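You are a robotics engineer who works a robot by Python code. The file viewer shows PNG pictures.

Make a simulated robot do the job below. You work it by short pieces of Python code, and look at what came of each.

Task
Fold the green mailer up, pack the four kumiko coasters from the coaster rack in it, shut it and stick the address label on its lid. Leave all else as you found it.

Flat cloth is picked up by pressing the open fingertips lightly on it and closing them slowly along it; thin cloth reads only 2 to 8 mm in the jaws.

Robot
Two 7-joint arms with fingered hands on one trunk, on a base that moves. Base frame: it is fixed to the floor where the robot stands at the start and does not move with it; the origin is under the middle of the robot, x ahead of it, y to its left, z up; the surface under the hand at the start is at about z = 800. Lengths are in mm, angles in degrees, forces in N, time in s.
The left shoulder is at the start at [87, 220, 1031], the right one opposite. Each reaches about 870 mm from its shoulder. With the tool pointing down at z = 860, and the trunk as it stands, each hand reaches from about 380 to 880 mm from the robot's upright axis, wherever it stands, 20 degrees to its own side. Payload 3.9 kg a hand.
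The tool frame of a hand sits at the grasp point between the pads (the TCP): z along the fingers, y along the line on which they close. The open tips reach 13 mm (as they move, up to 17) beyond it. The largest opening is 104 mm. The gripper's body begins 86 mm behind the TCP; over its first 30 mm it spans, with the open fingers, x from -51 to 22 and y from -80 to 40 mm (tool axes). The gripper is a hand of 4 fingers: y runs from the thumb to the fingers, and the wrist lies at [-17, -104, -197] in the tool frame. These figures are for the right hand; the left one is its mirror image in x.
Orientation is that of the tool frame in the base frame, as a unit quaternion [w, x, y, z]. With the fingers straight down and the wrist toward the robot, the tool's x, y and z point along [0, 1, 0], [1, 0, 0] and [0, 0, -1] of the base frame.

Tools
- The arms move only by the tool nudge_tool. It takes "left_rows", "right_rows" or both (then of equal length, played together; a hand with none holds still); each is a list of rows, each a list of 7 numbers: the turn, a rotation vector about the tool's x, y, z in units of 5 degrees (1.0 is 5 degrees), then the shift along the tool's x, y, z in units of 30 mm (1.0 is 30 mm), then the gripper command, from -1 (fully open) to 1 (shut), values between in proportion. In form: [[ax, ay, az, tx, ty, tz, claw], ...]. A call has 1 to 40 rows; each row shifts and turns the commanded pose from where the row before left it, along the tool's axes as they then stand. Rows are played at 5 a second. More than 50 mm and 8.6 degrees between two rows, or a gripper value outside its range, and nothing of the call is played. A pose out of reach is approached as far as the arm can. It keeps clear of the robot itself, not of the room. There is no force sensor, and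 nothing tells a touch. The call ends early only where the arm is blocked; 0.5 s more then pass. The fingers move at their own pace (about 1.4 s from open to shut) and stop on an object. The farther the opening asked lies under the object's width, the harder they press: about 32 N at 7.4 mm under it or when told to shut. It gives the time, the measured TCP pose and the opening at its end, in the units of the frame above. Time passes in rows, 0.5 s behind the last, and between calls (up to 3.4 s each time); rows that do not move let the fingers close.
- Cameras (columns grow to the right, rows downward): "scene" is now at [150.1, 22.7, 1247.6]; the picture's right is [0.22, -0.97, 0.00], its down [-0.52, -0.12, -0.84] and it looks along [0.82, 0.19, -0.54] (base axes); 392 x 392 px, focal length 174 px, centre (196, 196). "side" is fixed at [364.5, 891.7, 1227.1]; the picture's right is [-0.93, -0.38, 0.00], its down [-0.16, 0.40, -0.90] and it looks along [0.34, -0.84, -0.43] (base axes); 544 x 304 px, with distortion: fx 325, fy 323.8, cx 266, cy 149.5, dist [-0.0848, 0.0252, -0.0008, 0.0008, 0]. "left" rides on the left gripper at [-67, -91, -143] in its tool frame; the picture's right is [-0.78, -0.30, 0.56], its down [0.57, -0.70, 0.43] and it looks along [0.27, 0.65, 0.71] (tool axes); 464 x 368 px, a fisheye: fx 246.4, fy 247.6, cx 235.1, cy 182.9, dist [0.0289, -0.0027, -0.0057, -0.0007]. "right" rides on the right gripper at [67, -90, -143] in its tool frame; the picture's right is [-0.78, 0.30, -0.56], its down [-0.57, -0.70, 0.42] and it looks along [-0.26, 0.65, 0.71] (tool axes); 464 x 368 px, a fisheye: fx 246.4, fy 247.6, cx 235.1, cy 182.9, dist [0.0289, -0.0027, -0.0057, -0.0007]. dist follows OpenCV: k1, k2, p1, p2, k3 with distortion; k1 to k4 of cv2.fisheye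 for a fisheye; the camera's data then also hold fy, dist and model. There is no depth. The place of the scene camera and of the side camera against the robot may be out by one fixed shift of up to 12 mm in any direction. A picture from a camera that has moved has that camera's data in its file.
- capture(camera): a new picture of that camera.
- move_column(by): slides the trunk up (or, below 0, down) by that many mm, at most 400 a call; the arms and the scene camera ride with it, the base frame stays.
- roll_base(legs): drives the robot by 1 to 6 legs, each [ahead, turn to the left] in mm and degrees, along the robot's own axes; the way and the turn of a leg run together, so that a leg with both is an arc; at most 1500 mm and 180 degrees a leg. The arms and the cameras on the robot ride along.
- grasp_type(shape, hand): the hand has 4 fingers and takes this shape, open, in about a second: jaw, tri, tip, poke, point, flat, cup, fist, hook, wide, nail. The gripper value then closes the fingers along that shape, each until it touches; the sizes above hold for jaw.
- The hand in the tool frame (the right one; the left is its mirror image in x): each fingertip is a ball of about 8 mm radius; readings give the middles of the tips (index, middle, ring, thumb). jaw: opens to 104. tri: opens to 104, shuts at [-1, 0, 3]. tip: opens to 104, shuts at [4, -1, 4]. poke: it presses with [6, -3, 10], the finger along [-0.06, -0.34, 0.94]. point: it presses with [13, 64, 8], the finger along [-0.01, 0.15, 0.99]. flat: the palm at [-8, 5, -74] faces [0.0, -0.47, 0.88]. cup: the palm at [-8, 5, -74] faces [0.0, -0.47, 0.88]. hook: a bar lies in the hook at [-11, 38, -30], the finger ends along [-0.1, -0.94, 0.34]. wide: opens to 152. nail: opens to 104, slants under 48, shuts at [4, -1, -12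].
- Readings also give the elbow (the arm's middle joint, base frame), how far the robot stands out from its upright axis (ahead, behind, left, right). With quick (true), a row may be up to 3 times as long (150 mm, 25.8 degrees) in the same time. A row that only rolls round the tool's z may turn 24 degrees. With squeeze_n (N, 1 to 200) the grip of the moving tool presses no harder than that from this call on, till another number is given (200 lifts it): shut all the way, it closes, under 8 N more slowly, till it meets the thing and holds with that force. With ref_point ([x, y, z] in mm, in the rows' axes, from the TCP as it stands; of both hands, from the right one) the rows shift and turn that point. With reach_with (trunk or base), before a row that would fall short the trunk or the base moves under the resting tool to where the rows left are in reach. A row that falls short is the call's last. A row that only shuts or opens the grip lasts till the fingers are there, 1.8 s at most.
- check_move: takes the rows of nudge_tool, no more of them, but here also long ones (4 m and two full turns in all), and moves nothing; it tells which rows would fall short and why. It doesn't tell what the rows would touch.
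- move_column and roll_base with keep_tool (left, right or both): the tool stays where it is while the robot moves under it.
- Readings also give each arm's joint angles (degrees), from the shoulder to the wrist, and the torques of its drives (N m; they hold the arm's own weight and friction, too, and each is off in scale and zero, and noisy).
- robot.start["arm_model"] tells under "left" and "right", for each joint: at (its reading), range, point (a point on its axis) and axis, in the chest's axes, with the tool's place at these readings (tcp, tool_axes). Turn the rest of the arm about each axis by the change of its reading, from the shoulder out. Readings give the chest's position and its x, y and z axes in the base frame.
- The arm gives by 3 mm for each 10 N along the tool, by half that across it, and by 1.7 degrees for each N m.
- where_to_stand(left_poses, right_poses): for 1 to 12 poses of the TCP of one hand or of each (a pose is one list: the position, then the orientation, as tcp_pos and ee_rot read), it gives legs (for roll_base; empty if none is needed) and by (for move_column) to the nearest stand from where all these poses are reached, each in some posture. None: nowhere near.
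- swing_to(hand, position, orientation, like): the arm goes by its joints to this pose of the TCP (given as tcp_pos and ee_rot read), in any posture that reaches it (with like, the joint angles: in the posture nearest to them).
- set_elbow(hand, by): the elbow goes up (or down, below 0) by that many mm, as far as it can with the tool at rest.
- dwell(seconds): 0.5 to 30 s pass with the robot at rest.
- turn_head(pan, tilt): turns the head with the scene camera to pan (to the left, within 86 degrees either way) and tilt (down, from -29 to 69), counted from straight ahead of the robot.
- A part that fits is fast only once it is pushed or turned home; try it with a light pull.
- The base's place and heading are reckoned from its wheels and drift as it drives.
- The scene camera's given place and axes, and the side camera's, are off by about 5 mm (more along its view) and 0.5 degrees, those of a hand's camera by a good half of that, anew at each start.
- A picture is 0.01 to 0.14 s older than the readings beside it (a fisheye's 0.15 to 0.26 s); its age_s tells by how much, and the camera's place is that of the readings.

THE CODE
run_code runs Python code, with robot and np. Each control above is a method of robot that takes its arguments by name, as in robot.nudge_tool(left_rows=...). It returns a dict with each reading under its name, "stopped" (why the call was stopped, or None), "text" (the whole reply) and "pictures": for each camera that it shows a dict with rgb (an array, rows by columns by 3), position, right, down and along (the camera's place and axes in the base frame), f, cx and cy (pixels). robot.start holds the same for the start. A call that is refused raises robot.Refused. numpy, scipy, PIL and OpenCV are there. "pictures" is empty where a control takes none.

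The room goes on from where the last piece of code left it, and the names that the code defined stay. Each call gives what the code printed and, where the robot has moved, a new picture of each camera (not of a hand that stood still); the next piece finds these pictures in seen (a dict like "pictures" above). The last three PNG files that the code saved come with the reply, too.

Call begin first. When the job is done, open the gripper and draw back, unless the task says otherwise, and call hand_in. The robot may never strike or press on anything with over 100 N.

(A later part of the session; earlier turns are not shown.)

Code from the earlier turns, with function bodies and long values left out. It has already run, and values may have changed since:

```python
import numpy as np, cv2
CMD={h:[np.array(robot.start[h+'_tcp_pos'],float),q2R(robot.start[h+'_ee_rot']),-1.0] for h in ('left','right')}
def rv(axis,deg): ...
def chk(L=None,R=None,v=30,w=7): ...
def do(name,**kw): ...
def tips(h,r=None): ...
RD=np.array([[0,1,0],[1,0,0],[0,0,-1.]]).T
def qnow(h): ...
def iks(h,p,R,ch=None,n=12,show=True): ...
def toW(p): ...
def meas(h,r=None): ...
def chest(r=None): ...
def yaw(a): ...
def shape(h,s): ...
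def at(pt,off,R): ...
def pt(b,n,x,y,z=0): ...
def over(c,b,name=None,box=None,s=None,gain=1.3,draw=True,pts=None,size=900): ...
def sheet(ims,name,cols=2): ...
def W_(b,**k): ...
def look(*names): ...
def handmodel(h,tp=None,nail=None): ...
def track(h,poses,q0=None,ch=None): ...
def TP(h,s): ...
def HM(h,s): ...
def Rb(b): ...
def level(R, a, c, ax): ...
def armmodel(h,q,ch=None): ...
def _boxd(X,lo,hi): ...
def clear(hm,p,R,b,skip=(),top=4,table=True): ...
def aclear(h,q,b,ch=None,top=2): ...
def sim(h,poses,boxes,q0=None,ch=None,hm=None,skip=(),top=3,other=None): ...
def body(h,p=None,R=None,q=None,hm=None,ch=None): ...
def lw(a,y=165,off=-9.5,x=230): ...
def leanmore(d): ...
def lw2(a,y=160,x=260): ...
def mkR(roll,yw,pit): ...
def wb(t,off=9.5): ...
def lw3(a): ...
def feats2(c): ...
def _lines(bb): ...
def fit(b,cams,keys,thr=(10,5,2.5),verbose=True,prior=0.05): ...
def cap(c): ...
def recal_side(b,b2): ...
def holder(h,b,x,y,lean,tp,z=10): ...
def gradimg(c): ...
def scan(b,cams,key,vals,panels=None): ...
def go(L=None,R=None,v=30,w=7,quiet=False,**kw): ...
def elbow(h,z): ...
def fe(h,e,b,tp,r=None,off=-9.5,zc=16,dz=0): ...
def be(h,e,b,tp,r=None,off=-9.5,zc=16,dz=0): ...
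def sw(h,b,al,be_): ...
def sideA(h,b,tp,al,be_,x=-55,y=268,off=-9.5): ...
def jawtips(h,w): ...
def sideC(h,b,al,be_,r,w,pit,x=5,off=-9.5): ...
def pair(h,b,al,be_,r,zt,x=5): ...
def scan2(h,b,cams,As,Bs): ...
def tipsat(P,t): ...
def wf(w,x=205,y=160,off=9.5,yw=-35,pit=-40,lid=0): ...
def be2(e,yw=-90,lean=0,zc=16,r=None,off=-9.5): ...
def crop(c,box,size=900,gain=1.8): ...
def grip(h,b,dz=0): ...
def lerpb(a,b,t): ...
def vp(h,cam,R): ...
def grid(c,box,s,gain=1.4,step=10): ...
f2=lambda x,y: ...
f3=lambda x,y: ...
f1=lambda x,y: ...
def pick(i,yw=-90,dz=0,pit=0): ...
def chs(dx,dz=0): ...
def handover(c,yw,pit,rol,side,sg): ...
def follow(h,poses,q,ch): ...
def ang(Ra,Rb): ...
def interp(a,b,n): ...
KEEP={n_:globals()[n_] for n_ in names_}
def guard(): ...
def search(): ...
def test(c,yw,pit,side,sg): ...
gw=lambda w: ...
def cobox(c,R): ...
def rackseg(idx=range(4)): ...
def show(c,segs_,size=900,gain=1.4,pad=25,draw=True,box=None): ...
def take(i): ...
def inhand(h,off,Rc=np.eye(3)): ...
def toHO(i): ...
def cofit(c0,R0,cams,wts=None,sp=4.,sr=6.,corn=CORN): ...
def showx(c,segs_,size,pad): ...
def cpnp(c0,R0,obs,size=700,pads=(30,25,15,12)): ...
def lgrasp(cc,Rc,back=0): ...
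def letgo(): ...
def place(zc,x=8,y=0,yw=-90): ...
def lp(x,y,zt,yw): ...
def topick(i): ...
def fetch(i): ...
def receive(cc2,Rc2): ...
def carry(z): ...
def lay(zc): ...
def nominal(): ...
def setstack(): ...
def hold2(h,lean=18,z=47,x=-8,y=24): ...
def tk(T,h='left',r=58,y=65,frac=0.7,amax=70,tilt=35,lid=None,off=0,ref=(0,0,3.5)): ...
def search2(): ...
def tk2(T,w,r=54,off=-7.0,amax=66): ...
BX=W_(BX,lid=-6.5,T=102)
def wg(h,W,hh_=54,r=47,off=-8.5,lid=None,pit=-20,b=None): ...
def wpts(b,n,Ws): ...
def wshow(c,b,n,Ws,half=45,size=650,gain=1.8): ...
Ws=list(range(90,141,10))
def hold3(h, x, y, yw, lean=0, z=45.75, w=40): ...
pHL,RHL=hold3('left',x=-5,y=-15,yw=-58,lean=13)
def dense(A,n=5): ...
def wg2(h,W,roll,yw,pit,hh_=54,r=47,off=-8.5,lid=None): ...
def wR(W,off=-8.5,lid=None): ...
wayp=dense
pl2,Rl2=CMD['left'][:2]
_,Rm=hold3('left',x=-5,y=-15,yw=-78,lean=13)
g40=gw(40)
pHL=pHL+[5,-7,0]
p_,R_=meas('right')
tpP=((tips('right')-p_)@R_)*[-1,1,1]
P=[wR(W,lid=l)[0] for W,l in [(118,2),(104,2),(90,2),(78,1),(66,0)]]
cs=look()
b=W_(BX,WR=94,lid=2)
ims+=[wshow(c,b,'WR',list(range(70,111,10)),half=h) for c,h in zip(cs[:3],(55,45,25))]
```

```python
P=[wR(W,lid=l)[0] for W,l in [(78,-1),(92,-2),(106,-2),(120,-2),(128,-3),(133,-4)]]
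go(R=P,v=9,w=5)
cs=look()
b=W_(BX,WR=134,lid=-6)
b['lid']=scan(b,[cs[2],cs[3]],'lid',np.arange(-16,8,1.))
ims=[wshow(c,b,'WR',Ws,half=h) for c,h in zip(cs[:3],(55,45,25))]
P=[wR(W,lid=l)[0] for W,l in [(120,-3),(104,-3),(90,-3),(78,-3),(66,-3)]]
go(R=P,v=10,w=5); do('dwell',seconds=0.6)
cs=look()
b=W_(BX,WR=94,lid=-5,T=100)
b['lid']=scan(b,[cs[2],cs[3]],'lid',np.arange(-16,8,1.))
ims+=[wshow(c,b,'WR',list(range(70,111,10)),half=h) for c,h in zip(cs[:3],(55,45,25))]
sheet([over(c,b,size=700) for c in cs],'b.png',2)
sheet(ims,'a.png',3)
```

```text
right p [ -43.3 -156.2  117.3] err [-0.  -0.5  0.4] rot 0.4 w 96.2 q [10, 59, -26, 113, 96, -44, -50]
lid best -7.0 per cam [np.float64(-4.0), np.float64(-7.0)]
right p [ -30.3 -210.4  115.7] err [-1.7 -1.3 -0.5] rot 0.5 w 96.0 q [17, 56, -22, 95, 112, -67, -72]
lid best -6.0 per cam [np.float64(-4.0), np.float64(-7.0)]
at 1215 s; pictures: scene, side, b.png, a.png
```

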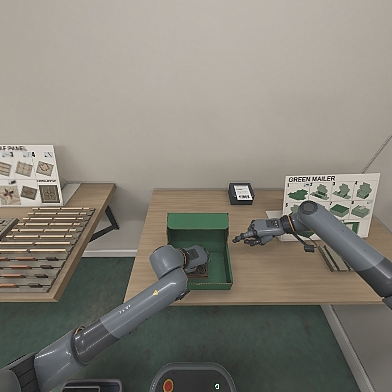

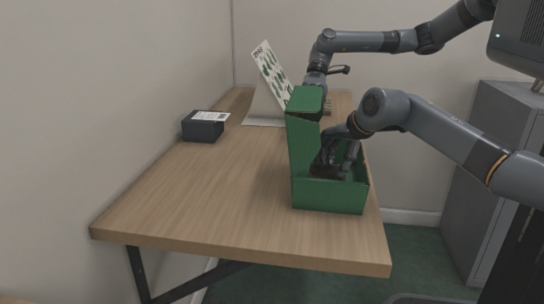

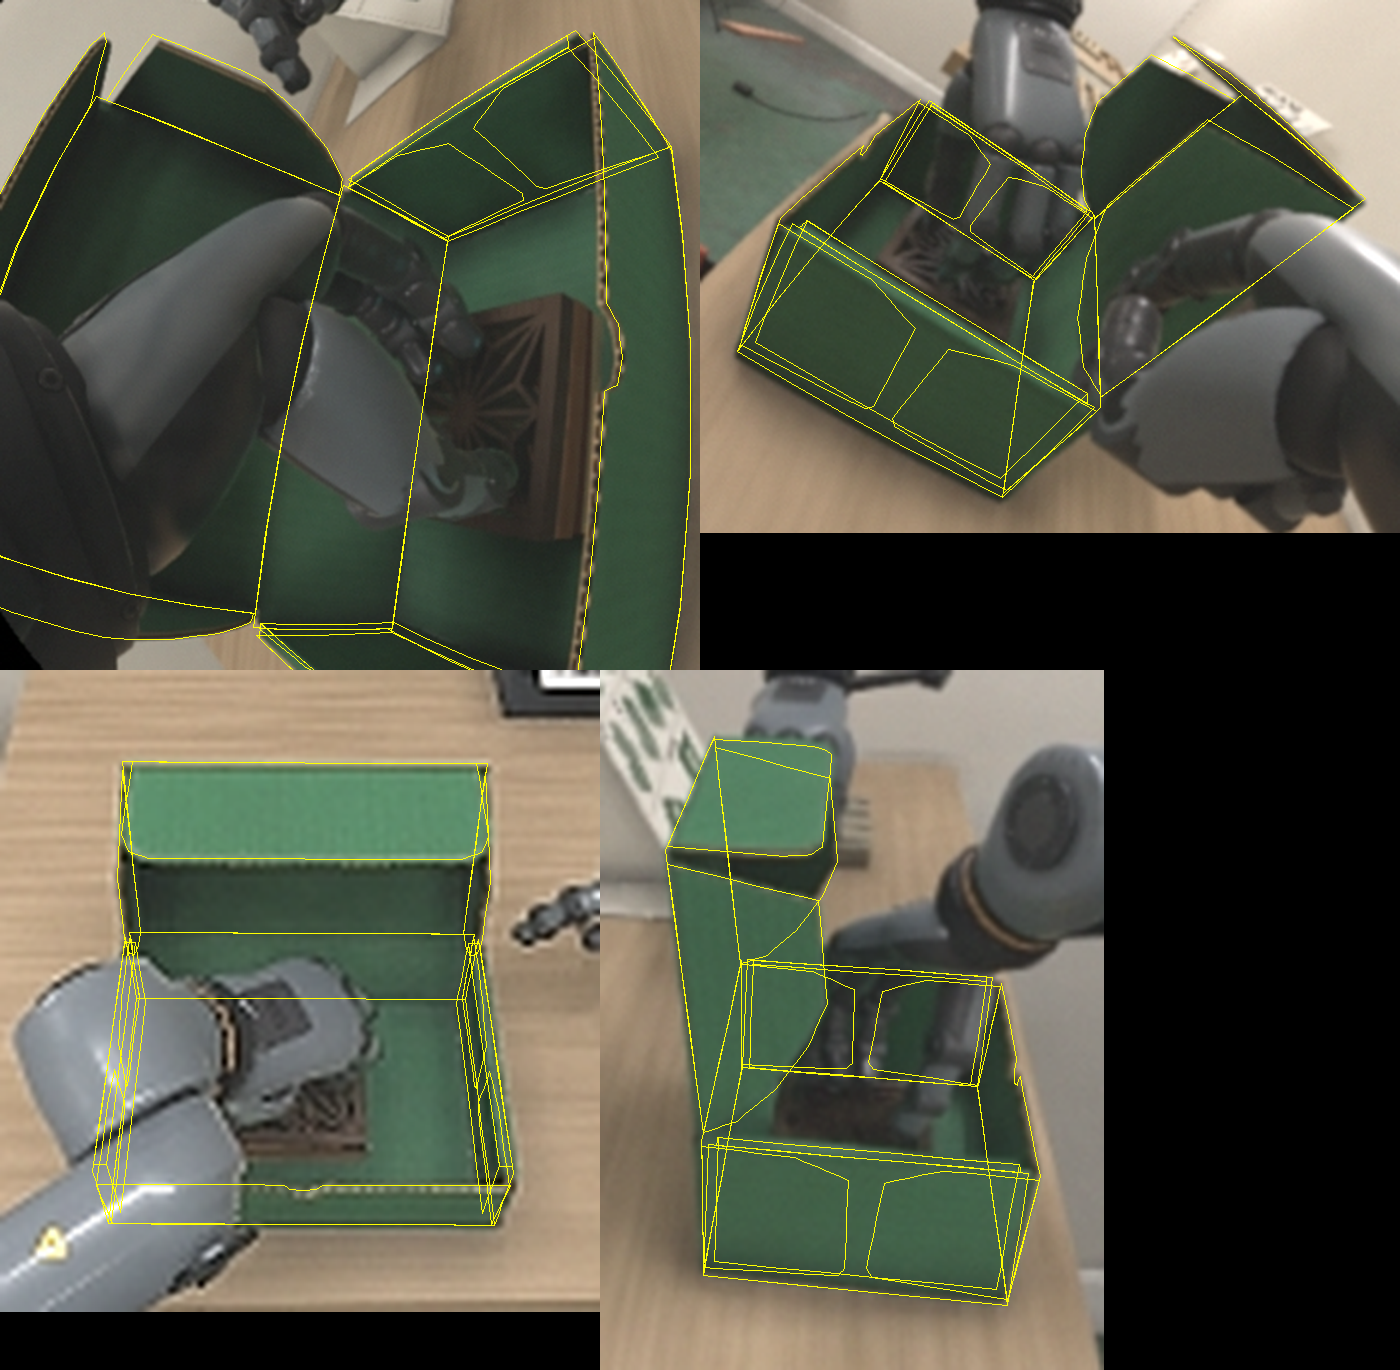

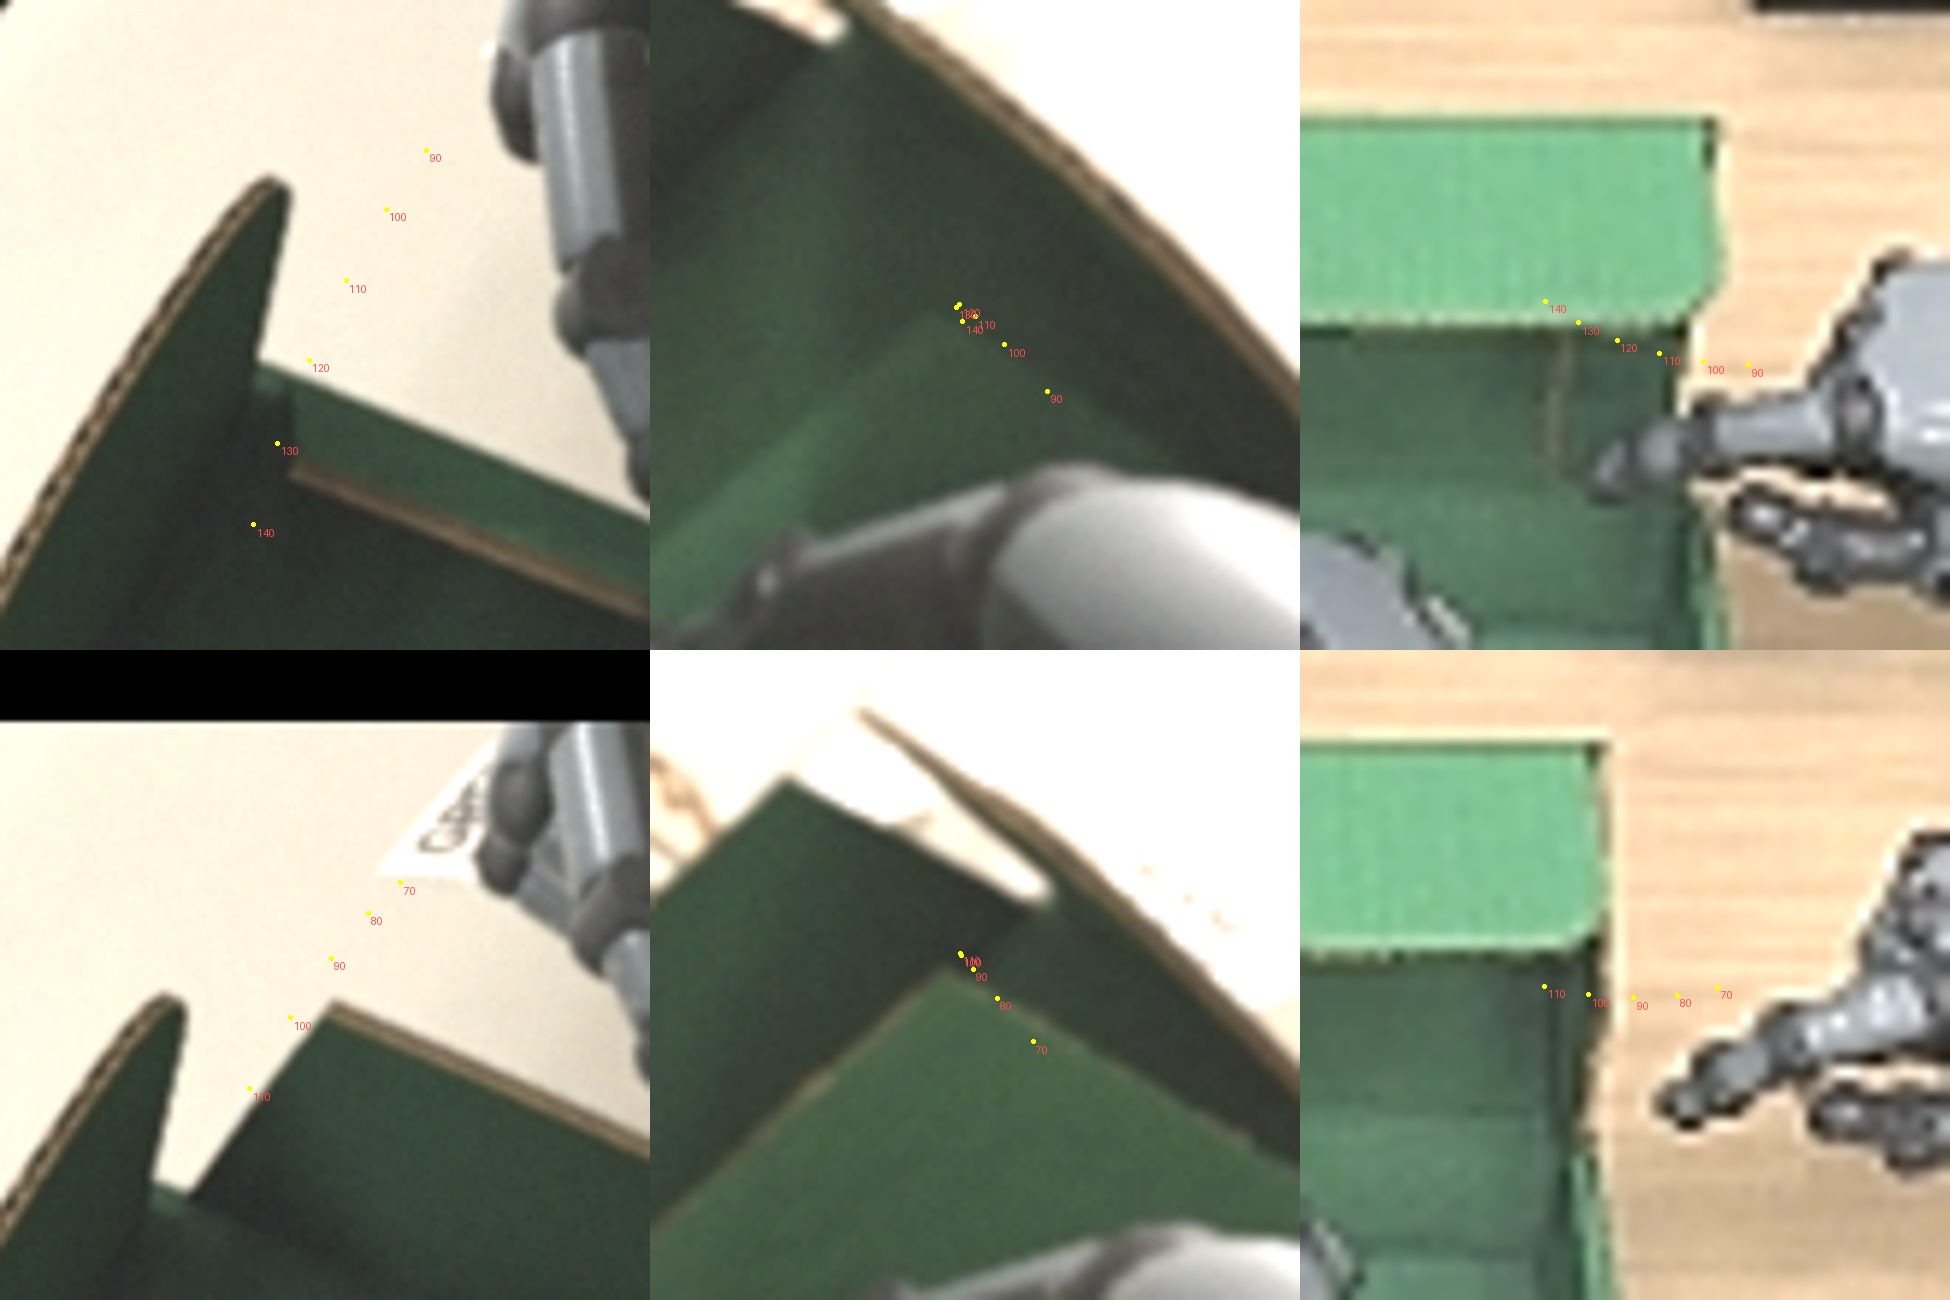

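```python
guard()
BX.update(WR=95,WL=94,T=100,lid=-5)
hmPR=handmodel('right',tpP*[-1,1,1])
def ld(l,off=-8.5,r=None,y=-8):
    bb=W_(BX,lid=l)
    r=np.interp(l,[-5,45,93],[139,125,123]) if r is None else r
    R=Rb(BX)@rv([0,1,0],np.interp(l,[-5,40,93],[14,0,-8]))@yaw(80)@rv([0,1,0],-25)@RD
    return [at(pt(bb,'lid',156.3+r,y,off),tpP[0]*[-1,1,1],R),R,-1],bb
A=[ld(-5,off=-22)]+[ld(l) for l in (-5,5,15,30,45,60,75,92)]
sim('right',[a[0] for a in A],[a[1] for a in A],q0=qnow('right'),hm=hmPR,skip=('floor','stack'),top=4);
pr,Rr=CMD['right'][:2]
p0,R0,_=A[0][0]; print(pr,p0)
PR2=[[pr+[10,-35,30],Rr],[np.array([p0[0]+5,-235,p0[2]+10]),R0],[p0+[5,0,10],R0],[p0,R0]]
D=wayp([[pr,Rr]]+PR2,3)
print()
sim('right',D,[BX]*len(D),q0=qnow('right'),hm=hmPR,skip=('floor','stack'),top=3);
```

```text
[37, 39, -27, 85, 103, -70, -47] m44  [('wr-cardC', 109), ('wr-lid', 118)] [('th-lid', -6), ('th-T', -6), ('t3-T', 2), ('t3-lid', 2)] 
  [34, 39, -25, 89, 101, -71, -45] m44  [('wr-lid', 117), ('wr-cardC', 118)] [('th-T', -17), ('th-lid', -16), ('t3-T', -8), ('t3-lid', -7)] 
  [28, 41, -23, 98, 99, -69, -44] m46  [('wr-lid', 116), ('wr-WR', 120)] [('th-lid', -17), ('th-T', -16), ('t3-T', -9), ('t3-lid', -8)] 
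  [23, 42, -22, 105, 97, -66, -45] m39  [('wr-lid', 116), ('wr-WR', 119)] [('th-lid', -16), ('th-T', -14), ('t3-lid', -9), ('t3-T', -7)] 
  [15, 44, -21, 113, 93, -62, -48] m31  [('wr-lid', 115), ('wr-WR', 118)] [('th-lid', -14), ('th-T', -10), ('t3-lid', -6), ('t3-T', -3)] 
  [8, 44, -20, 118, 90, -58, -52] m26  [('wr-lid', 116), ('wr-WR', 118)] [('th-lid', -11), ('th-T', -6), ('t3-lid', -3), ('t0-lid', -1)] 
  [3, 44, -21, 120, 88, -56, -56] m24  [('wr-lid', 119), ('wr-WR', 120)] [('th-lid', -12), ('th-T', -3), ('t0-lid', -1), ('t3-lid', 0)] 
  [-1, 42, -22, 120, 87, -53, -62] m24  [('wr-lid', 122), ('wr-WR', 122)] [('th-lid', -11), ('t0-lid', -1), ('th-T', 0), ('t3-lid', 4)] 
  [-4, 40, -23, 116, 86, -51, -70] m27  [('wr-OR', 118), ('wr-SR', 118)] [('th-lid', -7), ('t0-lid', -1), ('f1-lid', 1), ('th-T', 2)] 
[ -28.68743998 -209.07717583  116.16681589] [ 37.19184713 -77.69694627 188.25590896]

  [16, 51, -15, 95, 106, -73, -70] m42  [('wr-cardB', 106), ('wr-cardC', 136)] [('t0-WR', 33), ('f0-WR', 34), ('t0-lid', 46)] 
  [16, 51, -13, 94, 106, -75, -70] m39  [('wr-cardB', 109), ('wr-cardC', 133)] [('t0-WR', 44), ('f0-WR', 45), ('t0-lid', 54)] 
  [16, 52, -11, 93, 107, -77, -70] m37  [('wr-cardB', 112), ('wr-cardC', 130)] [('t0-WR', 56), ('f0-WR', 56), ('t0-lid', 62)] 
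  [23, 51, -14, 87, 110, -80, -67] m35  [('wr-cardB', 102), ('wr-cardC', 103)] [('t0-WR', 51), ('t0-lid', 52), ('f0-WR', 52)] 
  [30, 51, -17, 80, 112, -82, -64] m33  [('wr-cardC', 79), ('wr-cardB', 97)] [('t0-WR', 48), ('t0-lid', 48), ('f0-lid', 49)] 
  [37, 50, -20, 72, 114, -84, -61] m30  [('wr-cardC', 58), ('wr-cardB', 97)] [('t0-lid', 51), ('t0-WR', 52), ('f0-lid', 54)] 
  [36, 46, -20, 78, 110, -80, -55] m34  [('wr-cardC', 57), ('wr-cardB', 98)] [('t0-lid', 16), ('t0-WR', 17), ('t0-T', 18)] 
  [36, 42, -21, 82, 105, -76, -50] m38  [('wr-cardC', 74), ('wr-cardB', 113)] [('th-lid', 1), ('th-WR', 2), ('th-T', 4)] 
  [37, 37, -24, 85, 101, -73, -46] m42  [('wr-cardC', 108), ('wr-lid', 126)] [('th-lid', 0), ('th-T', 0), ('t3-T', 9)] 
  [36, 37, -24, 85, 101, -73, -46] m42  [('wr-cardC', 108), ('wr-lid', 123)] [('th-T', -2), ('th-lid', -2), ('t3-T', 6)] 
  [36, 37, -24, 85, 100, -73, -46] m42  [('wr-cardC', 109), ('wr-lid', 121)] [('th-T', -4), ('th-lid', -4), ('t3-lid', 4)] 
  [36, 37, -24, 85, 100, -73, -46] m42  [('wr-cardC', 109), ('wr-lid', 118)] [('th-lid', -6), ('th-T', -6), ('t3-T', 2)]
at 1215 s; pictures: none, as the robot has not moved
```

```python
tpO=np.array([[12,59,3],[-11,60,4],[-35,60,0],[0,-60,1.]])
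hmO=handmodel('right',tpO)
def ld(l,off=-8.5,r=None,y=-11,pit=None):
    bb=W_(BX,lid=l)
    r=np.interp(l,[-5,45,93],[138,124,123]) if r is None else r
    pit=np.interp(l,[-5,45,93],[0,0,4]) if pit is None else pit
    R=Rb(BX)@rv([0,1,0],pit)@RD
    return [at(pt(bb,'lid',156.3+r,y,off),tpO[1],R),R,-1],bb
A=[ld(-5,off=-22)]+[ld(l) for l in (-5,5,15,30,45,60,75,92)]
p0,R0,_=A[0][0]
S=iks('right',p0,R0)
q0=[s[0] for s in S if s[0][5]<0][0]
sim('right',[a[0] for a in A],[a[1] for a in A],q0=q0,hm=hmO,skip=('floor','stack'),top=4);
```

```text
right [100, 49, -99, 107, -119, 62, -89] margin 37 elbow [-197. -321.  577.] wrist [-124.  -28.  415.]
   right [73, 51, -85, 123, 38, -79, 97] margin 21 elbow [-209. -365.  461.] wrist [-124.  -28.  415.]
   right [19, -3, -34, 111, -15, -98, 36] margin 17 elbow [-359. -182.  213.] wrist [-124.  -28.  415.]
Traceback (most recent call last):
  File "code203", line 13, in <module>
    sim('right',[a[0] for a in A],[a[1] for a in A],q0=q0,hm=hmO,skip=('floor','stack'),top=4);
    ~~~^^^^^^^^^^^^^^^^^^^^^^^^^^^^^^^^^^^^^^^^^^^^^^^^^^^^^^^^^^^^^^^^^^^^^^^^^^^^^^^^^^^^^^^
TypeError: list indices must be integers or slices, not str
at 1215 s; pictures: none, as the robot has not moved
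```

```python
import traceback
import types
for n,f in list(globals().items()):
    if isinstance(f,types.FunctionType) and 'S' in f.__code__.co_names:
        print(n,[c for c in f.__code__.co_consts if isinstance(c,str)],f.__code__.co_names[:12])
import dis; dis.dis(do)
```

```text
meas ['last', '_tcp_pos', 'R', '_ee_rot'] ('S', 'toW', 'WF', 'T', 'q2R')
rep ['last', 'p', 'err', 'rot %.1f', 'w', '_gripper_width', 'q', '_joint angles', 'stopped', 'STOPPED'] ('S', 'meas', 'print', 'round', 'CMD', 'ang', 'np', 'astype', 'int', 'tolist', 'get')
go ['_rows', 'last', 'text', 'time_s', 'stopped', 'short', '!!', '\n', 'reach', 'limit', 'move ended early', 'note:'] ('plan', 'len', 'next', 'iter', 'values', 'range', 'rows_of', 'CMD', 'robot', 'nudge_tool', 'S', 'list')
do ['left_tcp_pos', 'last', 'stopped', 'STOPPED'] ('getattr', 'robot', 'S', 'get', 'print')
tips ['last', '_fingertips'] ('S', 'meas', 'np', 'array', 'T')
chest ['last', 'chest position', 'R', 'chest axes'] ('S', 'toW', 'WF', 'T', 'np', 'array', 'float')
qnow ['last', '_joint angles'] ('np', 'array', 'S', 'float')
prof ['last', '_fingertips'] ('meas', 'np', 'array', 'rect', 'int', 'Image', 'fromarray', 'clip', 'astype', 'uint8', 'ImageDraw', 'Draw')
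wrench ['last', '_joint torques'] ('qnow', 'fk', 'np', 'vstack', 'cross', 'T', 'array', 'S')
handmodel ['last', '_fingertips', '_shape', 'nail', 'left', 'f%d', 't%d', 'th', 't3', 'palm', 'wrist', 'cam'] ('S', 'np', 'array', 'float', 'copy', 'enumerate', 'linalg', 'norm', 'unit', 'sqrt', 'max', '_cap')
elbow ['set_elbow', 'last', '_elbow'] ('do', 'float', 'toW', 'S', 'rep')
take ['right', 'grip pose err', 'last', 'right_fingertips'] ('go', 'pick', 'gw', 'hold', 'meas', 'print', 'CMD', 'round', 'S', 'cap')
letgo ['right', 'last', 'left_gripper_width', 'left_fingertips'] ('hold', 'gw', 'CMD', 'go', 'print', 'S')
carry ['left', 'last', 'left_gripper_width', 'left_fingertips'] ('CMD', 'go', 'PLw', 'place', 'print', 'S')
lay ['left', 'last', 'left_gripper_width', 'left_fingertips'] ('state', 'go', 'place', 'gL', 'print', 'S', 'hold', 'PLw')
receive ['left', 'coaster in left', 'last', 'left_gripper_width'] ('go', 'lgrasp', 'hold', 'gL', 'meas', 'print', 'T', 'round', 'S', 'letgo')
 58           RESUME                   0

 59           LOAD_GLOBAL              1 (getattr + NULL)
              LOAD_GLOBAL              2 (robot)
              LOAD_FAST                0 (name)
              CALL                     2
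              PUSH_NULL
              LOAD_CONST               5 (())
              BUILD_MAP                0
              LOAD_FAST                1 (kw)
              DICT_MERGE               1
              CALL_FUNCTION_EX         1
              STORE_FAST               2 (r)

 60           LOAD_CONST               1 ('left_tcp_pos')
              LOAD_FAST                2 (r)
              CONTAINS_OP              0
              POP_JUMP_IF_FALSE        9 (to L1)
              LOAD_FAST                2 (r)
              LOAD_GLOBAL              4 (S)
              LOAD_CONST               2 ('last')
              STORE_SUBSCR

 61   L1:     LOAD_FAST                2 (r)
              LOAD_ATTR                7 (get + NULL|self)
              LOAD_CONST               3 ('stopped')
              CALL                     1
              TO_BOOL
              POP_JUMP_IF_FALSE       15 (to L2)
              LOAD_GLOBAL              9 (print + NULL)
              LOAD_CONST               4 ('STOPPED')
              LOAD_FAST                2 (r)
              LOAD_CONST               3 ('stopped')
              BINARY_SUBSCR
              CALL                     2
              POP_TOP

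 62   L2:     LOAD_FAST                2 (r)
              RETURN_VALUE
at 1215 s; pictures: none, as the robot has not moved
```

```python
S={}
do('dwell',seconds=0.5)
print(meas('right')[0],CMD['right'][0],chest()[0])
print([k for k in S['last'] if 'shape' in k])
for n_ in ('S','WF','HZ','AM','_A','PAN','OBST','CMD','RD'): KEEP[n_]=globals()[n_]
A=[ld(-5,off=-22)]+[ld(l) for l in (-5,5,15,30,45,60,75,92)]
sim('right',[a[0] for a in A],[a[1] for a in A],q0=np.array([19,-3,-34,111,-15,-98,36.]),hm=hmO,skip=('floor','stack'),top=4);
print()
sim('right',[a[0] for a in A],[a[1] for a in A],q0=np.array([50,40,-60,123,20,-79,70.]),hm=hmO,skip=('floor','stack'),top=4);
```

```text
[ -28.69034647 -209.80896547  117.8       ] [ -28.68743998 -209.07717583  116.16681589] [-546.59263786    2.78799257  477.8       ]
['left_shape', 'right_shape']
  [19, -3, -34, 111, -15, -98, 35] m16  [('fore-T', 147), ('wr-T', 151)] [('th-T', 11), ('t0-lid', 12), ('f0-lid', 12), ('f0-T', 12)] 
  [17, -4, -35, 113, -17, -99, 34] m16  [('fore-T', 157), ('wr-T', 159)] [('t0-lid', -2), ('f0-lid', -1), ('f0-T', -1), ('t2-lid', -1)] 
  [12, -6, -37, 117, -21, -100, 33] m15  [('fore-T', 163), ('wr-T', 168)] [('t0-lid', -2), ('t1-lid', -1), ('t2-lid', -1), ('f0-lid', 0)] 
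  [7, -6, -40, 120, -25, -100, 32] m15  [('fore-T', 170), ('wr-T', 179)] [('t0-lid', -2), ('t1-lid', -1), ('t2-lid', 0), ('f0-lid', 2)] 
  [0, -6, -45, 124, -29, -98, 32] m16  [('fore-T', 186), ('wr-T', 188)] [('t0-lid', -1), ('t1-lid', -1), ('t2-lid', 1), ('f0-lid', 5)] 
  [-7, -4, -49, 126, -33, -94, 33] m18  [('wr-lid', 186), ('wr-T', 186)] [('t0-lid', -1), ('t1-lid', -1), ('t2-lid', 2), ('f1-lid', 6)] 
  [-12, -3, -51, 126, -35, -91, 34] m17  [('wr-T', 189), ('wr-lid', 189)] [('t1-lid', -1), ('t0-lid', 0), ('t2-lid', 3), ('f1-lid', 8)] 
  [-16, 0, -52, 126, -35, -88, 37] m18  [('wr-T', 195), ('wr-lid', 195)] [('t1-lid', -1), ('t0-lid', 0), ('t2-lid', 3), ('f1-lid', 8)] 
  [-17, 4, -52, 123, -33, -85, 41] m21  [('wr-F', 199), ('wr-T', 202)] [('t1-lid', -1), ('t0-lid', 0), ('t2-lid', 3), ('f1-lid', 8)] 

  [65, 48, -78, 123, 35, -83, 92] m21  [('wr-T', 150), ('fore-T', 153)] [('th-T', 11), ('t0-lid', 12), ('f0-lid', 12), ('f0-T', 12)] 
  [70, 51, -83, 126, 37, -82, 97] m18  [('wr-T', 158), ('fore-T', 164)] [('t0-lid', -2), ('f0-lid', -1), ('f0-T', -1), ('t2-lid', -1)] 
  [70, 51, -84, 130, 36, -84, 99] m14  [('wr-T', 167), ('fore-T', 171)] [('t0-lid', -2), ('t1-lid', -1), ('t2-lid', -1), ('f0-lid', 0)] 
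  [64, 50, -80, 133, 32, -89, 99] m10  [('wr-T', 177), ('fore-T', 180)] [('t0-lid', -2), ('t1-lid', -1), ('t2-lid', 0), ('f0-lid', 2)] 
  [51, 46, -75, 136, 22, -96, 95] m8  [('fore-T', 185), ('wr-T', 188)] [('t0-lid', -1), ('t1-lid', -1), ('t2-lid', 1), ('f0-lid', 5)] 
  [36, 40, -71, 136, 10, -101, 87] m8  [('fore-lid', 182), ('fore-T', 182)] [('t0-lid', -1), ('t1-lid', -1), ('t2-lid', 2), ('f1-lid', 6)] 
  [-11, -1, -51, 127, -33, -92, 36] m17  [('wr-T', 189), ('wr-lid', 189)] [('t1-lid', -1), ('t0-lid', 0), ('t2-lid', 3), ('f1-lid', 8)] 
  [-16, 0, -52, 126, -35, -88, 37] m18  [('wr-T', 195), ('wr-lid', 195)] [('t1-lid', -1), ('t0-lid', 0), ('t2-lid', 3), ('f1-lid', 8)] 
  [-17, 4, -52, 123, -33, -85, 41] m21  [('wr-F', 199), ('wr-T', 202)] [('t1-lid', -1), ('t0-lid', 0), ('t2-lid', 3), ('f1-lid', 8)]
at 1216 s; pictures: scene, side
```

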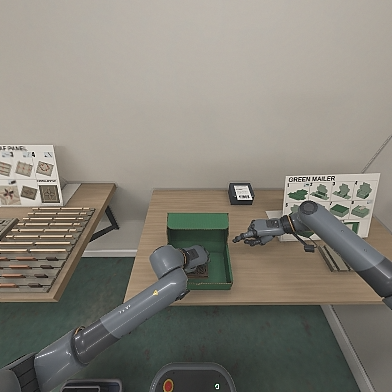

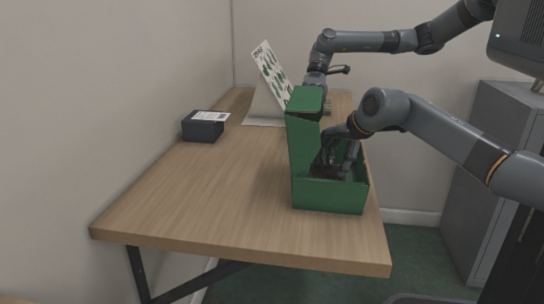

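```python
go(L=[[pHL+[0,0,6],RHL,g40],[pHL+[-10,4,30],RHL,g40],[pHL+[-41,12,66],RHL,g40]],v=12)
go(L=[[pHL+[-47,97,70],Rm,g40],[pHL+[-47,197,72],Rm,g40],[np.array([-110,235,120.]),Rl2,g40]],v=20,w=5)
pr,Rr=CMD['right'][:2]
p0,R0,_=ld(-5,off=-24,y=0)[0]; print(p0)
R45=yaw(40)@rv([0,1,0],-5)@RD
PR2=[[pr+[0,-45,25],Rr],[np.array([-20,-230,275.]),R45],[np.array([p0[0],-110,p0[2]+52]),yaw(15)@RD],[p0+[0,0,50],R0],[p0,R0]]
D=wayp([[pr,Rr]]+PR2,3)
sim('right',D,[BX]*len(D),q0=qnow('right'),hm=hmO,skip=('floor','stack'),top=3);
cs=look()
sheet([over(c,BX,size=700) for c in cs],'b.png',2)
```

```text
left p [-131.6    6.6  117.8] err [-1.4 -0.6  0.7] rot 0.4 w 39.6 q [5, 30, -50, 130, 11, -67, 1]
left p [-110.2  235.   119.5] err [-0.2 -0.  -0.5] rot 0.4 w 39.5 q [1, 62, -13, 109, 114, -67, -75]
[-17.70490001   0.         217.75231323]
  [15, 52, -14, 95, 107, -73, -71] m42  [('wr-cardB', 108), ('wr-cardC', 140)] [('t1-WR', 39), ('t0-WR', 39), ('f0-WR', 40)] 
  [14, 52, -11, 95, 107, -76, -71] m39  [('wr-cardB', 112), ('wr-cardC', 140)] [('t1-WR', 54), ('t0-WR', 54), ('f0-WR', 55)] 
  [14, 53, -10, 94, 108, -77, -71] m37  [('wr-cardB', 117), ('wr-cardC', 140)] [('t1-WR', 69), ('t0-WR', 69), ('f0-WR', 70)] 
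  [9, 58, -7, 109, 99, -67, -49] m35  [('wr-cardC', 176), ('wr-cardB', 178)] [('f0-WR', 60), ('t0-WR', 60), ('f0-T', 64)] 
  [8, 65, -7, 121, 88, -59, -23] m23  [('wr-cardC', 220), ('wr-cardB', 238)] [('t0-lid', 56), ('t0-WR', 57), ('f0-lid', 57)] 
  [12, 70, -9, 128, 73, -62, 4] m15  [('fore-T', 256), ('wr-T', 266)] [('t0-lid', 69), ('t0-WR', 73), ('t0-T', 74)] 
  [17, 60, -16, 131, 57, -72, 19] m12  [('fore-T', 228), ('wr-T', 236)] [('t0-lid', 44), ('t0-T', 47), ('t0-WR', 50)] 
  [23, 51, -23, 132, 44, -82, 32] m12  [('fore-T', 208), ('wr-T', 214)] [('t0-lid', 34), ('t0-T', 34), ('t1-lid', 39)] 
  [34, 54, -38, 131, 39, -84, 51] m12  [('fore-T', 196), ('wr-T', 200)] [('t0-lid', 33), ('t0-T', 33), ('t1-T', 35)] 
  [48, 56, -52, 130, 39, -84, 67] m13  [('fore-T', 192), ('wr-T', 196)] [('t0-T', 33), ('t0-lid', 33), ('t1-T', 34)] 
  [65, 56, -69, 128, 42, -82, 83] m15  [('fore-T', 191), ('wr-T', 195)] [('t0-T', 33), ('t0-lid', 33), ('t1-T', 34)] 
  [80, 52, -83, 125, 47, -81, 97] m19  [('fore-T', 191), ('wr-T', 195)] [('t1-T', 33), ('t1-lid', 33), ('t0-T', 33)] 
  [81, 51, -86, 124, 45, -79, 98] m19  [('fore-T', 177), ('wr-T', 180)] [('t0-T', 20), ('t0-lid', 20), ('t1-T', 20)] 
  [78, 50, -87, 123, 42, -79, 99] m20  [('fore-T', 164), ('wr-T', 164)] [('t0-T', 12), ('t0-lid', 12), ('t1-T', 13)] 
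  [76, 49, -87, 122, 40, -78, 99] m21  [('wr-T', 149), ('fore-T', 152)] [('th-T', 9), ('t0-lid', 14), ('f0-lid', 14)]
at 1222 s; pictures: scene, left, side, b.png
```

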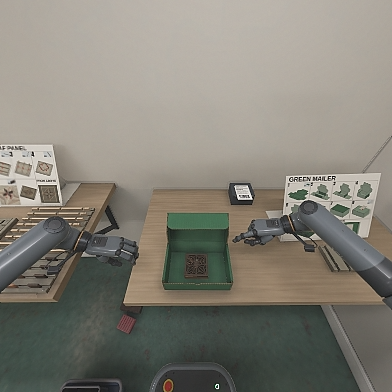

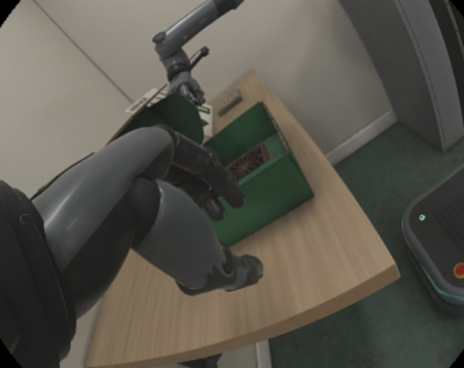

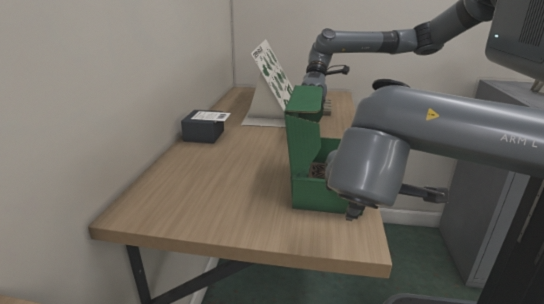

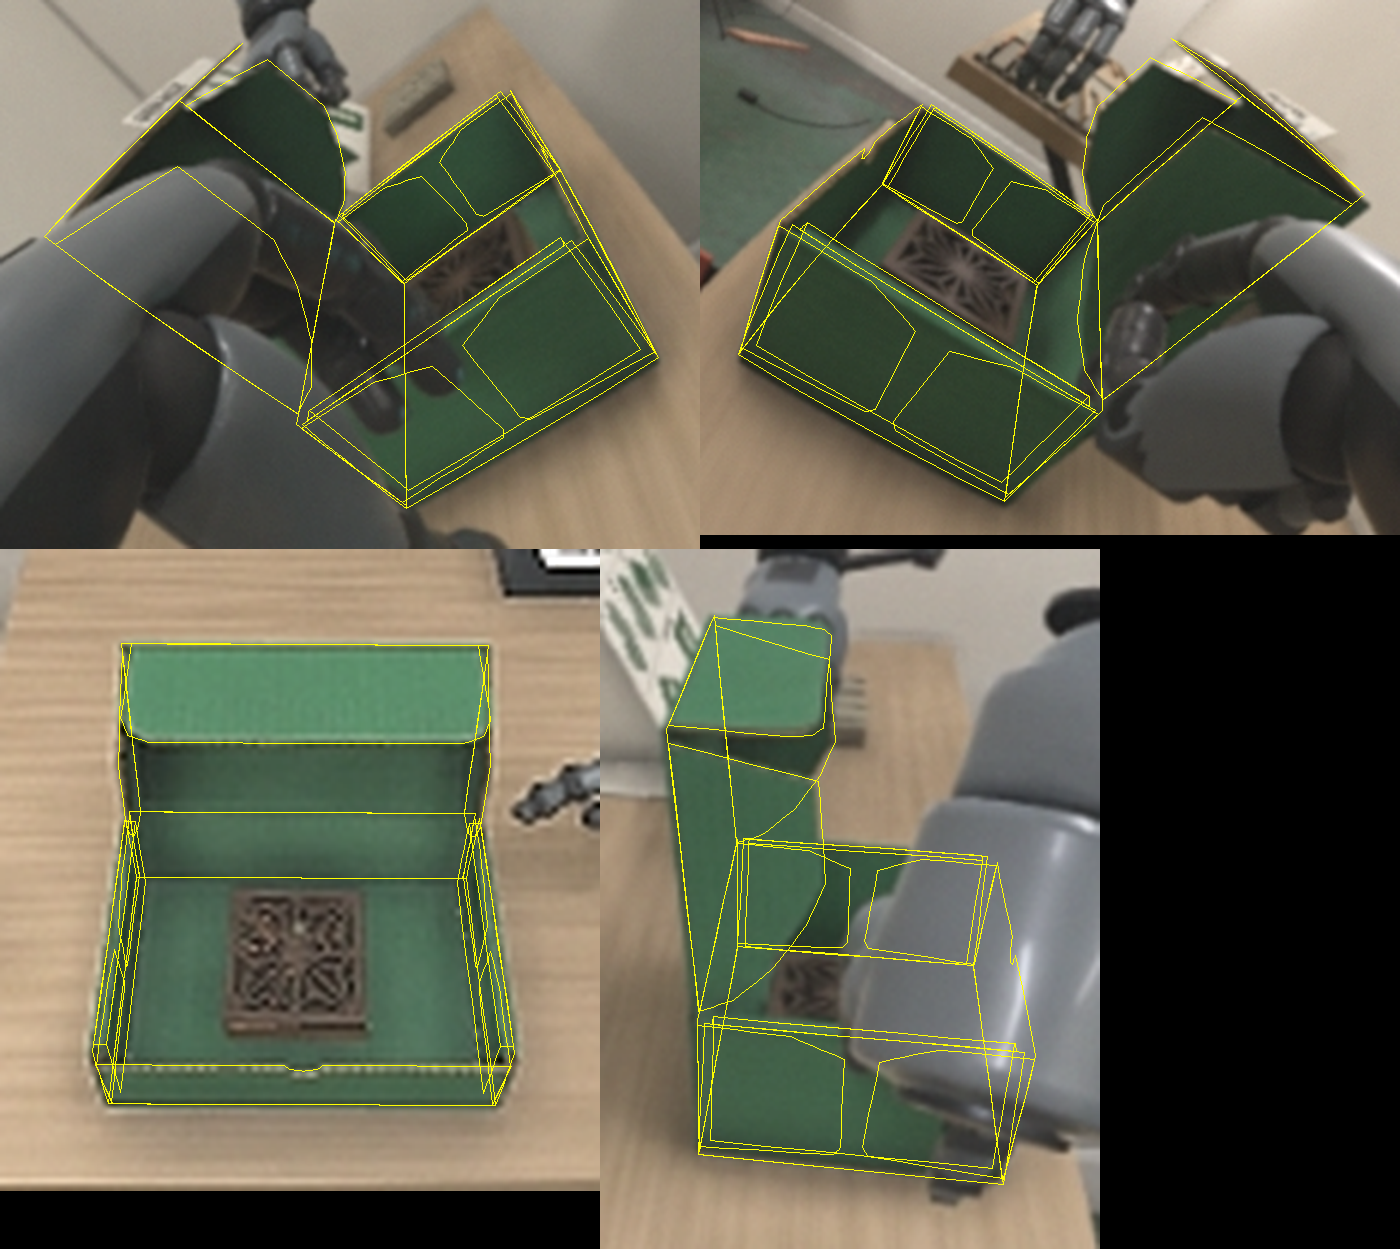

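```python
go(R=[[PR2[0][0],Rr,-1]],v=15)
shape('right','jaw'); do('dwell',seconds=0.8); CMD['right'][2]=-1
go(R=[a+[-1] for a in PR2[1:4]],v=22,w=5)
print(qnow('right'), toW(np.array(S['last']['right_elbow'])))
p_,R_=meas('right'); print(np.round((tips('right')-p_)@R_,1))
r=chk(R=[[p0,R0,-1]]+[ld(l,y=0)[0] for l in (-5,15,30,45,60,75,92)])
```

```text
right p [ -29.  -254.1  141.2] err [-0.3 -0.1  0. ] rot 0.2 w 96.0 q [16, 60, -18, 93, 116, -71, -74]
right jaw [[12.1, 58.2, 2.0], [-11.1, 51.2, 5.4], [-33.9, 52.1, 1.5], [0.9, -56.3, 2.4]]
right p [-17.4  -0.4 267.5] err [ 0.3 -0.4 -0.3] rot 0.4 w 100.9 q [52, 37, -57, 122, 30, -98, 78]
[ 52.4  37.3 -57.4 121.8  29.7 -98.   77.7] [-225.62389803 -333.75894034  359.8       ]
[[ 11.7  59.    2.5]
 [-11.8  59.6   3.6]
 [-35.6  59.    0.7]
 [  0.1 -60.4   1.5]]
every row is in reach
right fingertips at the last pose, as now bent (base frame): [[440.0, 188.0, 893.0], [446.0, 166.0, 891.0], [450.0, 142.0, 894.0], [326.0, 152.0, 902.0]]
at 1231 s; pictures: scene, right, side
```

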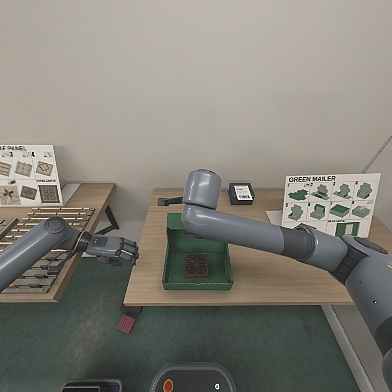

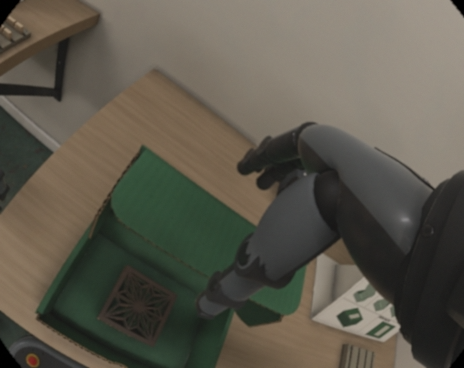

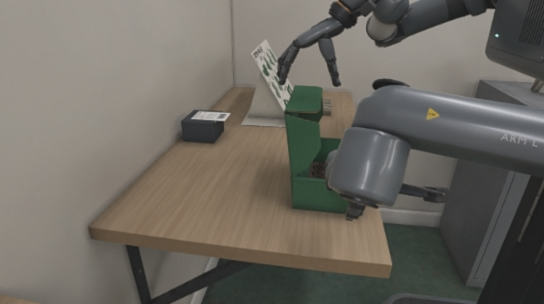

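```python
go(R=[[p0,R0,-1]],v=12)
go(R=[ld(l,y=0)[0] for l in (-5,0,5,10,15,20)],v=8)
cs=look()
b=W_(BX,lid=20)
b['lid']=scan(b,[cs[0],cs[3]],'lid',np.arange(5,30,1.))
sheet([over(c,b,size=700) for c in cs],'b.png',2)
```

```text
right p [-19.4   1.2 218.4] err [-1.7  1.2  0.6] rot 0.4 w 100.9 q [49, 38, -62, 120, 25, -93, 80]
right p [-92.2  -0.8 212. ] err [-1.4 -0.8  0.2] rot 0.5 w 100.9 q [44, 39, -67, 132, 19, -100, 85]
lid best 19.0 per cam [np.float64(17.0), np.float64(19.0)]
at 1236 s; pictures: scene, right, side, b.png
```

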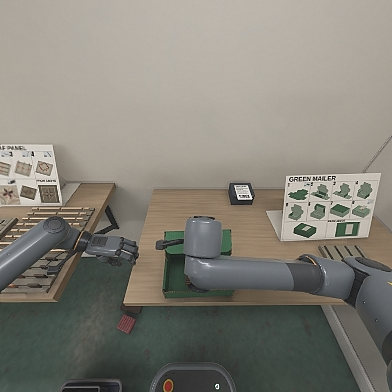

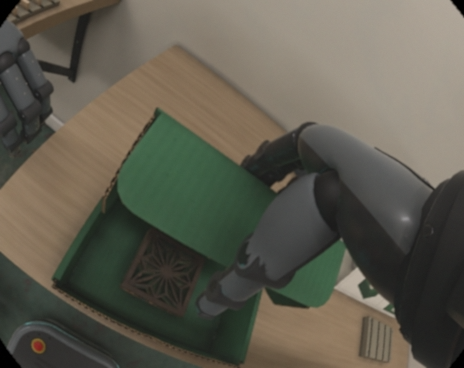

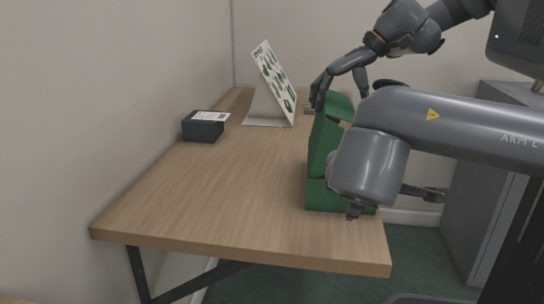

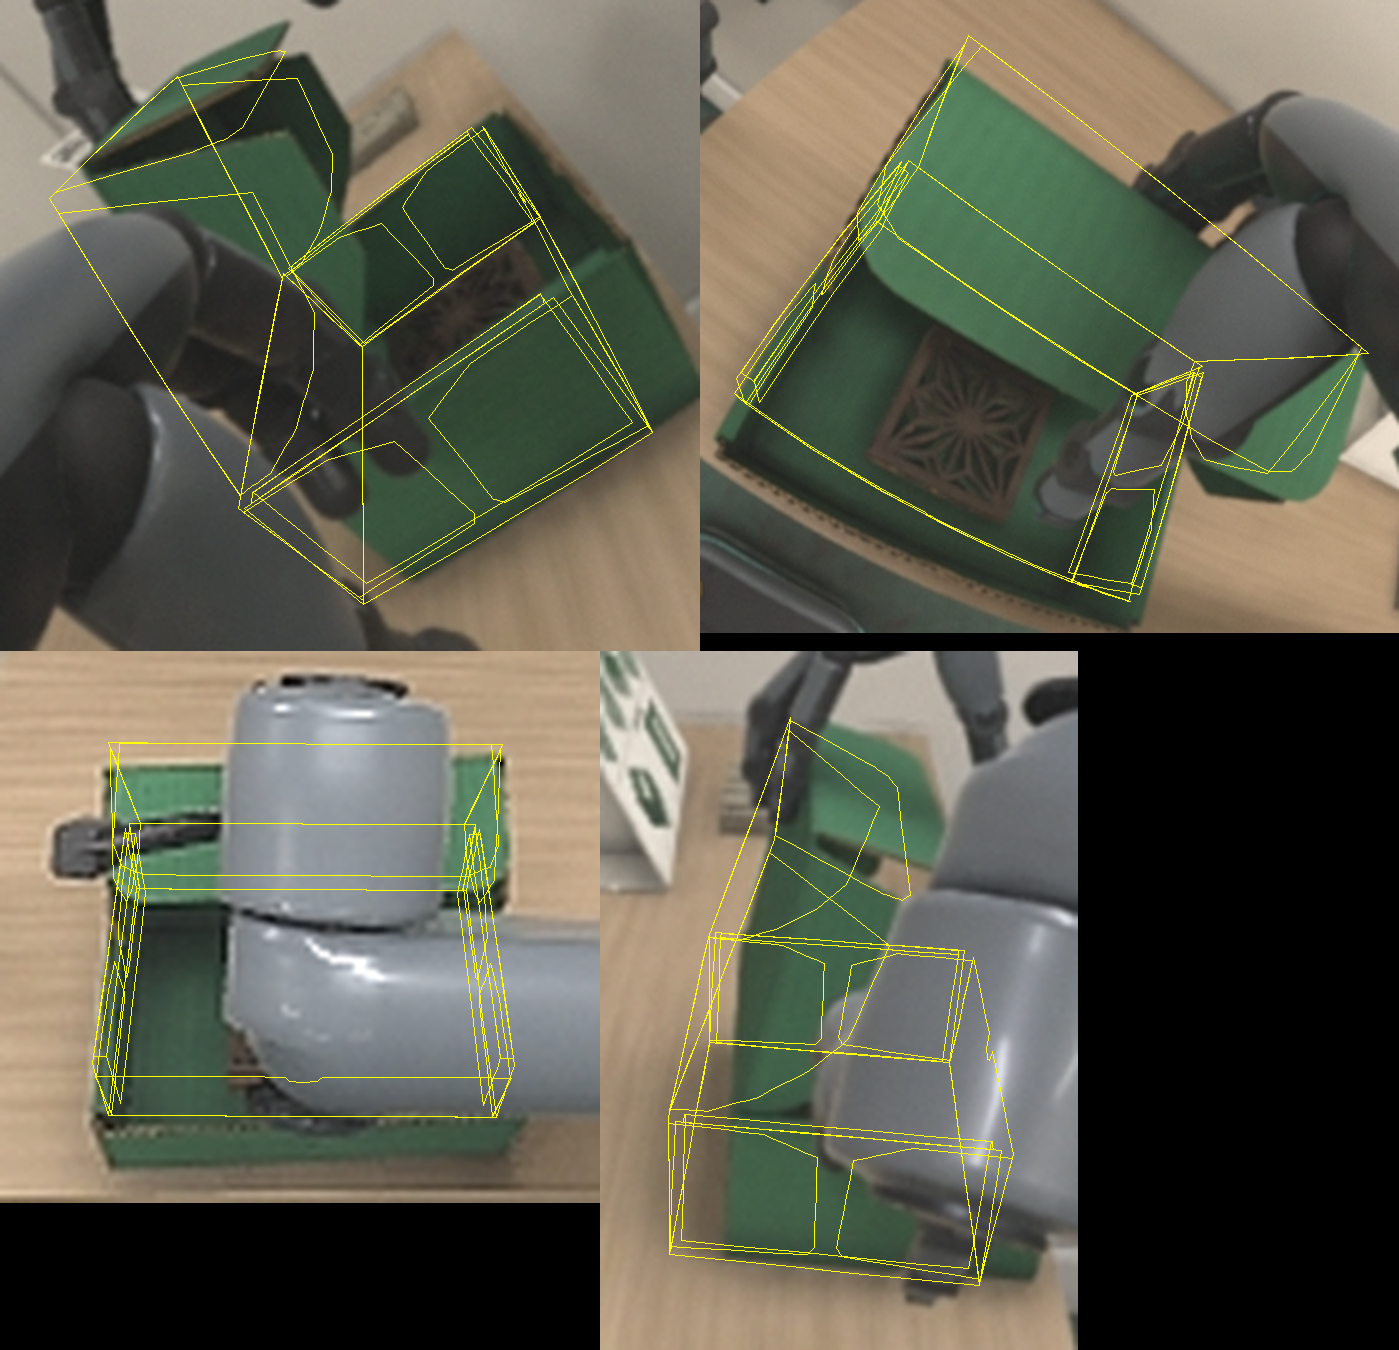

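```python
b=W_(BX,x=-111,yaw=2,lid=11)
for it in range(2):
    b['x']=scan(b,cs,'x',b['x']+np.arange(-8,8.1,1.))
    b['yaw']=scan(b,cs,'yaw',b['yaw']+np.arange(-3,3.1,.5))
    b['y']=scan(b,cs,'y',b['y']+np.arange(-6,6.1,1.))
    b['lid']=scan(b,cs,'lid',b['lid']+np.arange(-6,6.1,1.))
sheet([over(c,b,size=700) for c in cs],'b.png',2)
print(b)
```

```text
Traceback (most recent call last):
  File "code210", line 3, in <module>
    b['x']=scan(b,cs,'x',b['x']+np.arange(-8,8.1,1.))
           ~~~~^^^^^^^^^^^^^^^^^^^^^^^^^^^^^^^^^^^^^^
KeyError: 'x'
at 1236 s; pictures: none, as the robot has not moved
```

```python
b=W_(BX,x=-111,yaw=2,lid=11)
b=fit(b,cs,['x','y','yaw','lid'])
b=fit(b,cs,['x','y','yaw','lid'])
sheet([over(c,b,size=700) for c in cs],'b.png',2)
print(b)
```

```text
{'x': -107.1, 'y': -13.5, 'yaw': 2.4, 'lid': 14.2} n [245, 489, 132, 139] cost 182
{'x': -107.1, 'y': -13.5, 'yaw': 2.4, 'lid': 14.2} n [245, 490, 132, 139] cost 183
{'x': -107.1334486623794, 'y': -13.536381732439319, 'yaw': 2.3797003732334976, 'F': 85.5, 'pitch': 0, 'z': 0, 'B': 87.3, 'lid': 14.19567110476674, 'WL': 94, 'roll': 0, 'T': 100, 'WR': 95, 'FR': 90, 'BR': 90, 'FL': 90, 'BL': 90, 'OR': 90, 'SR': 90, 'IR': 90, 'OL': 90, 'SL': 90, 'IL': 90}
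at 1236 s; pictures: b.png
```

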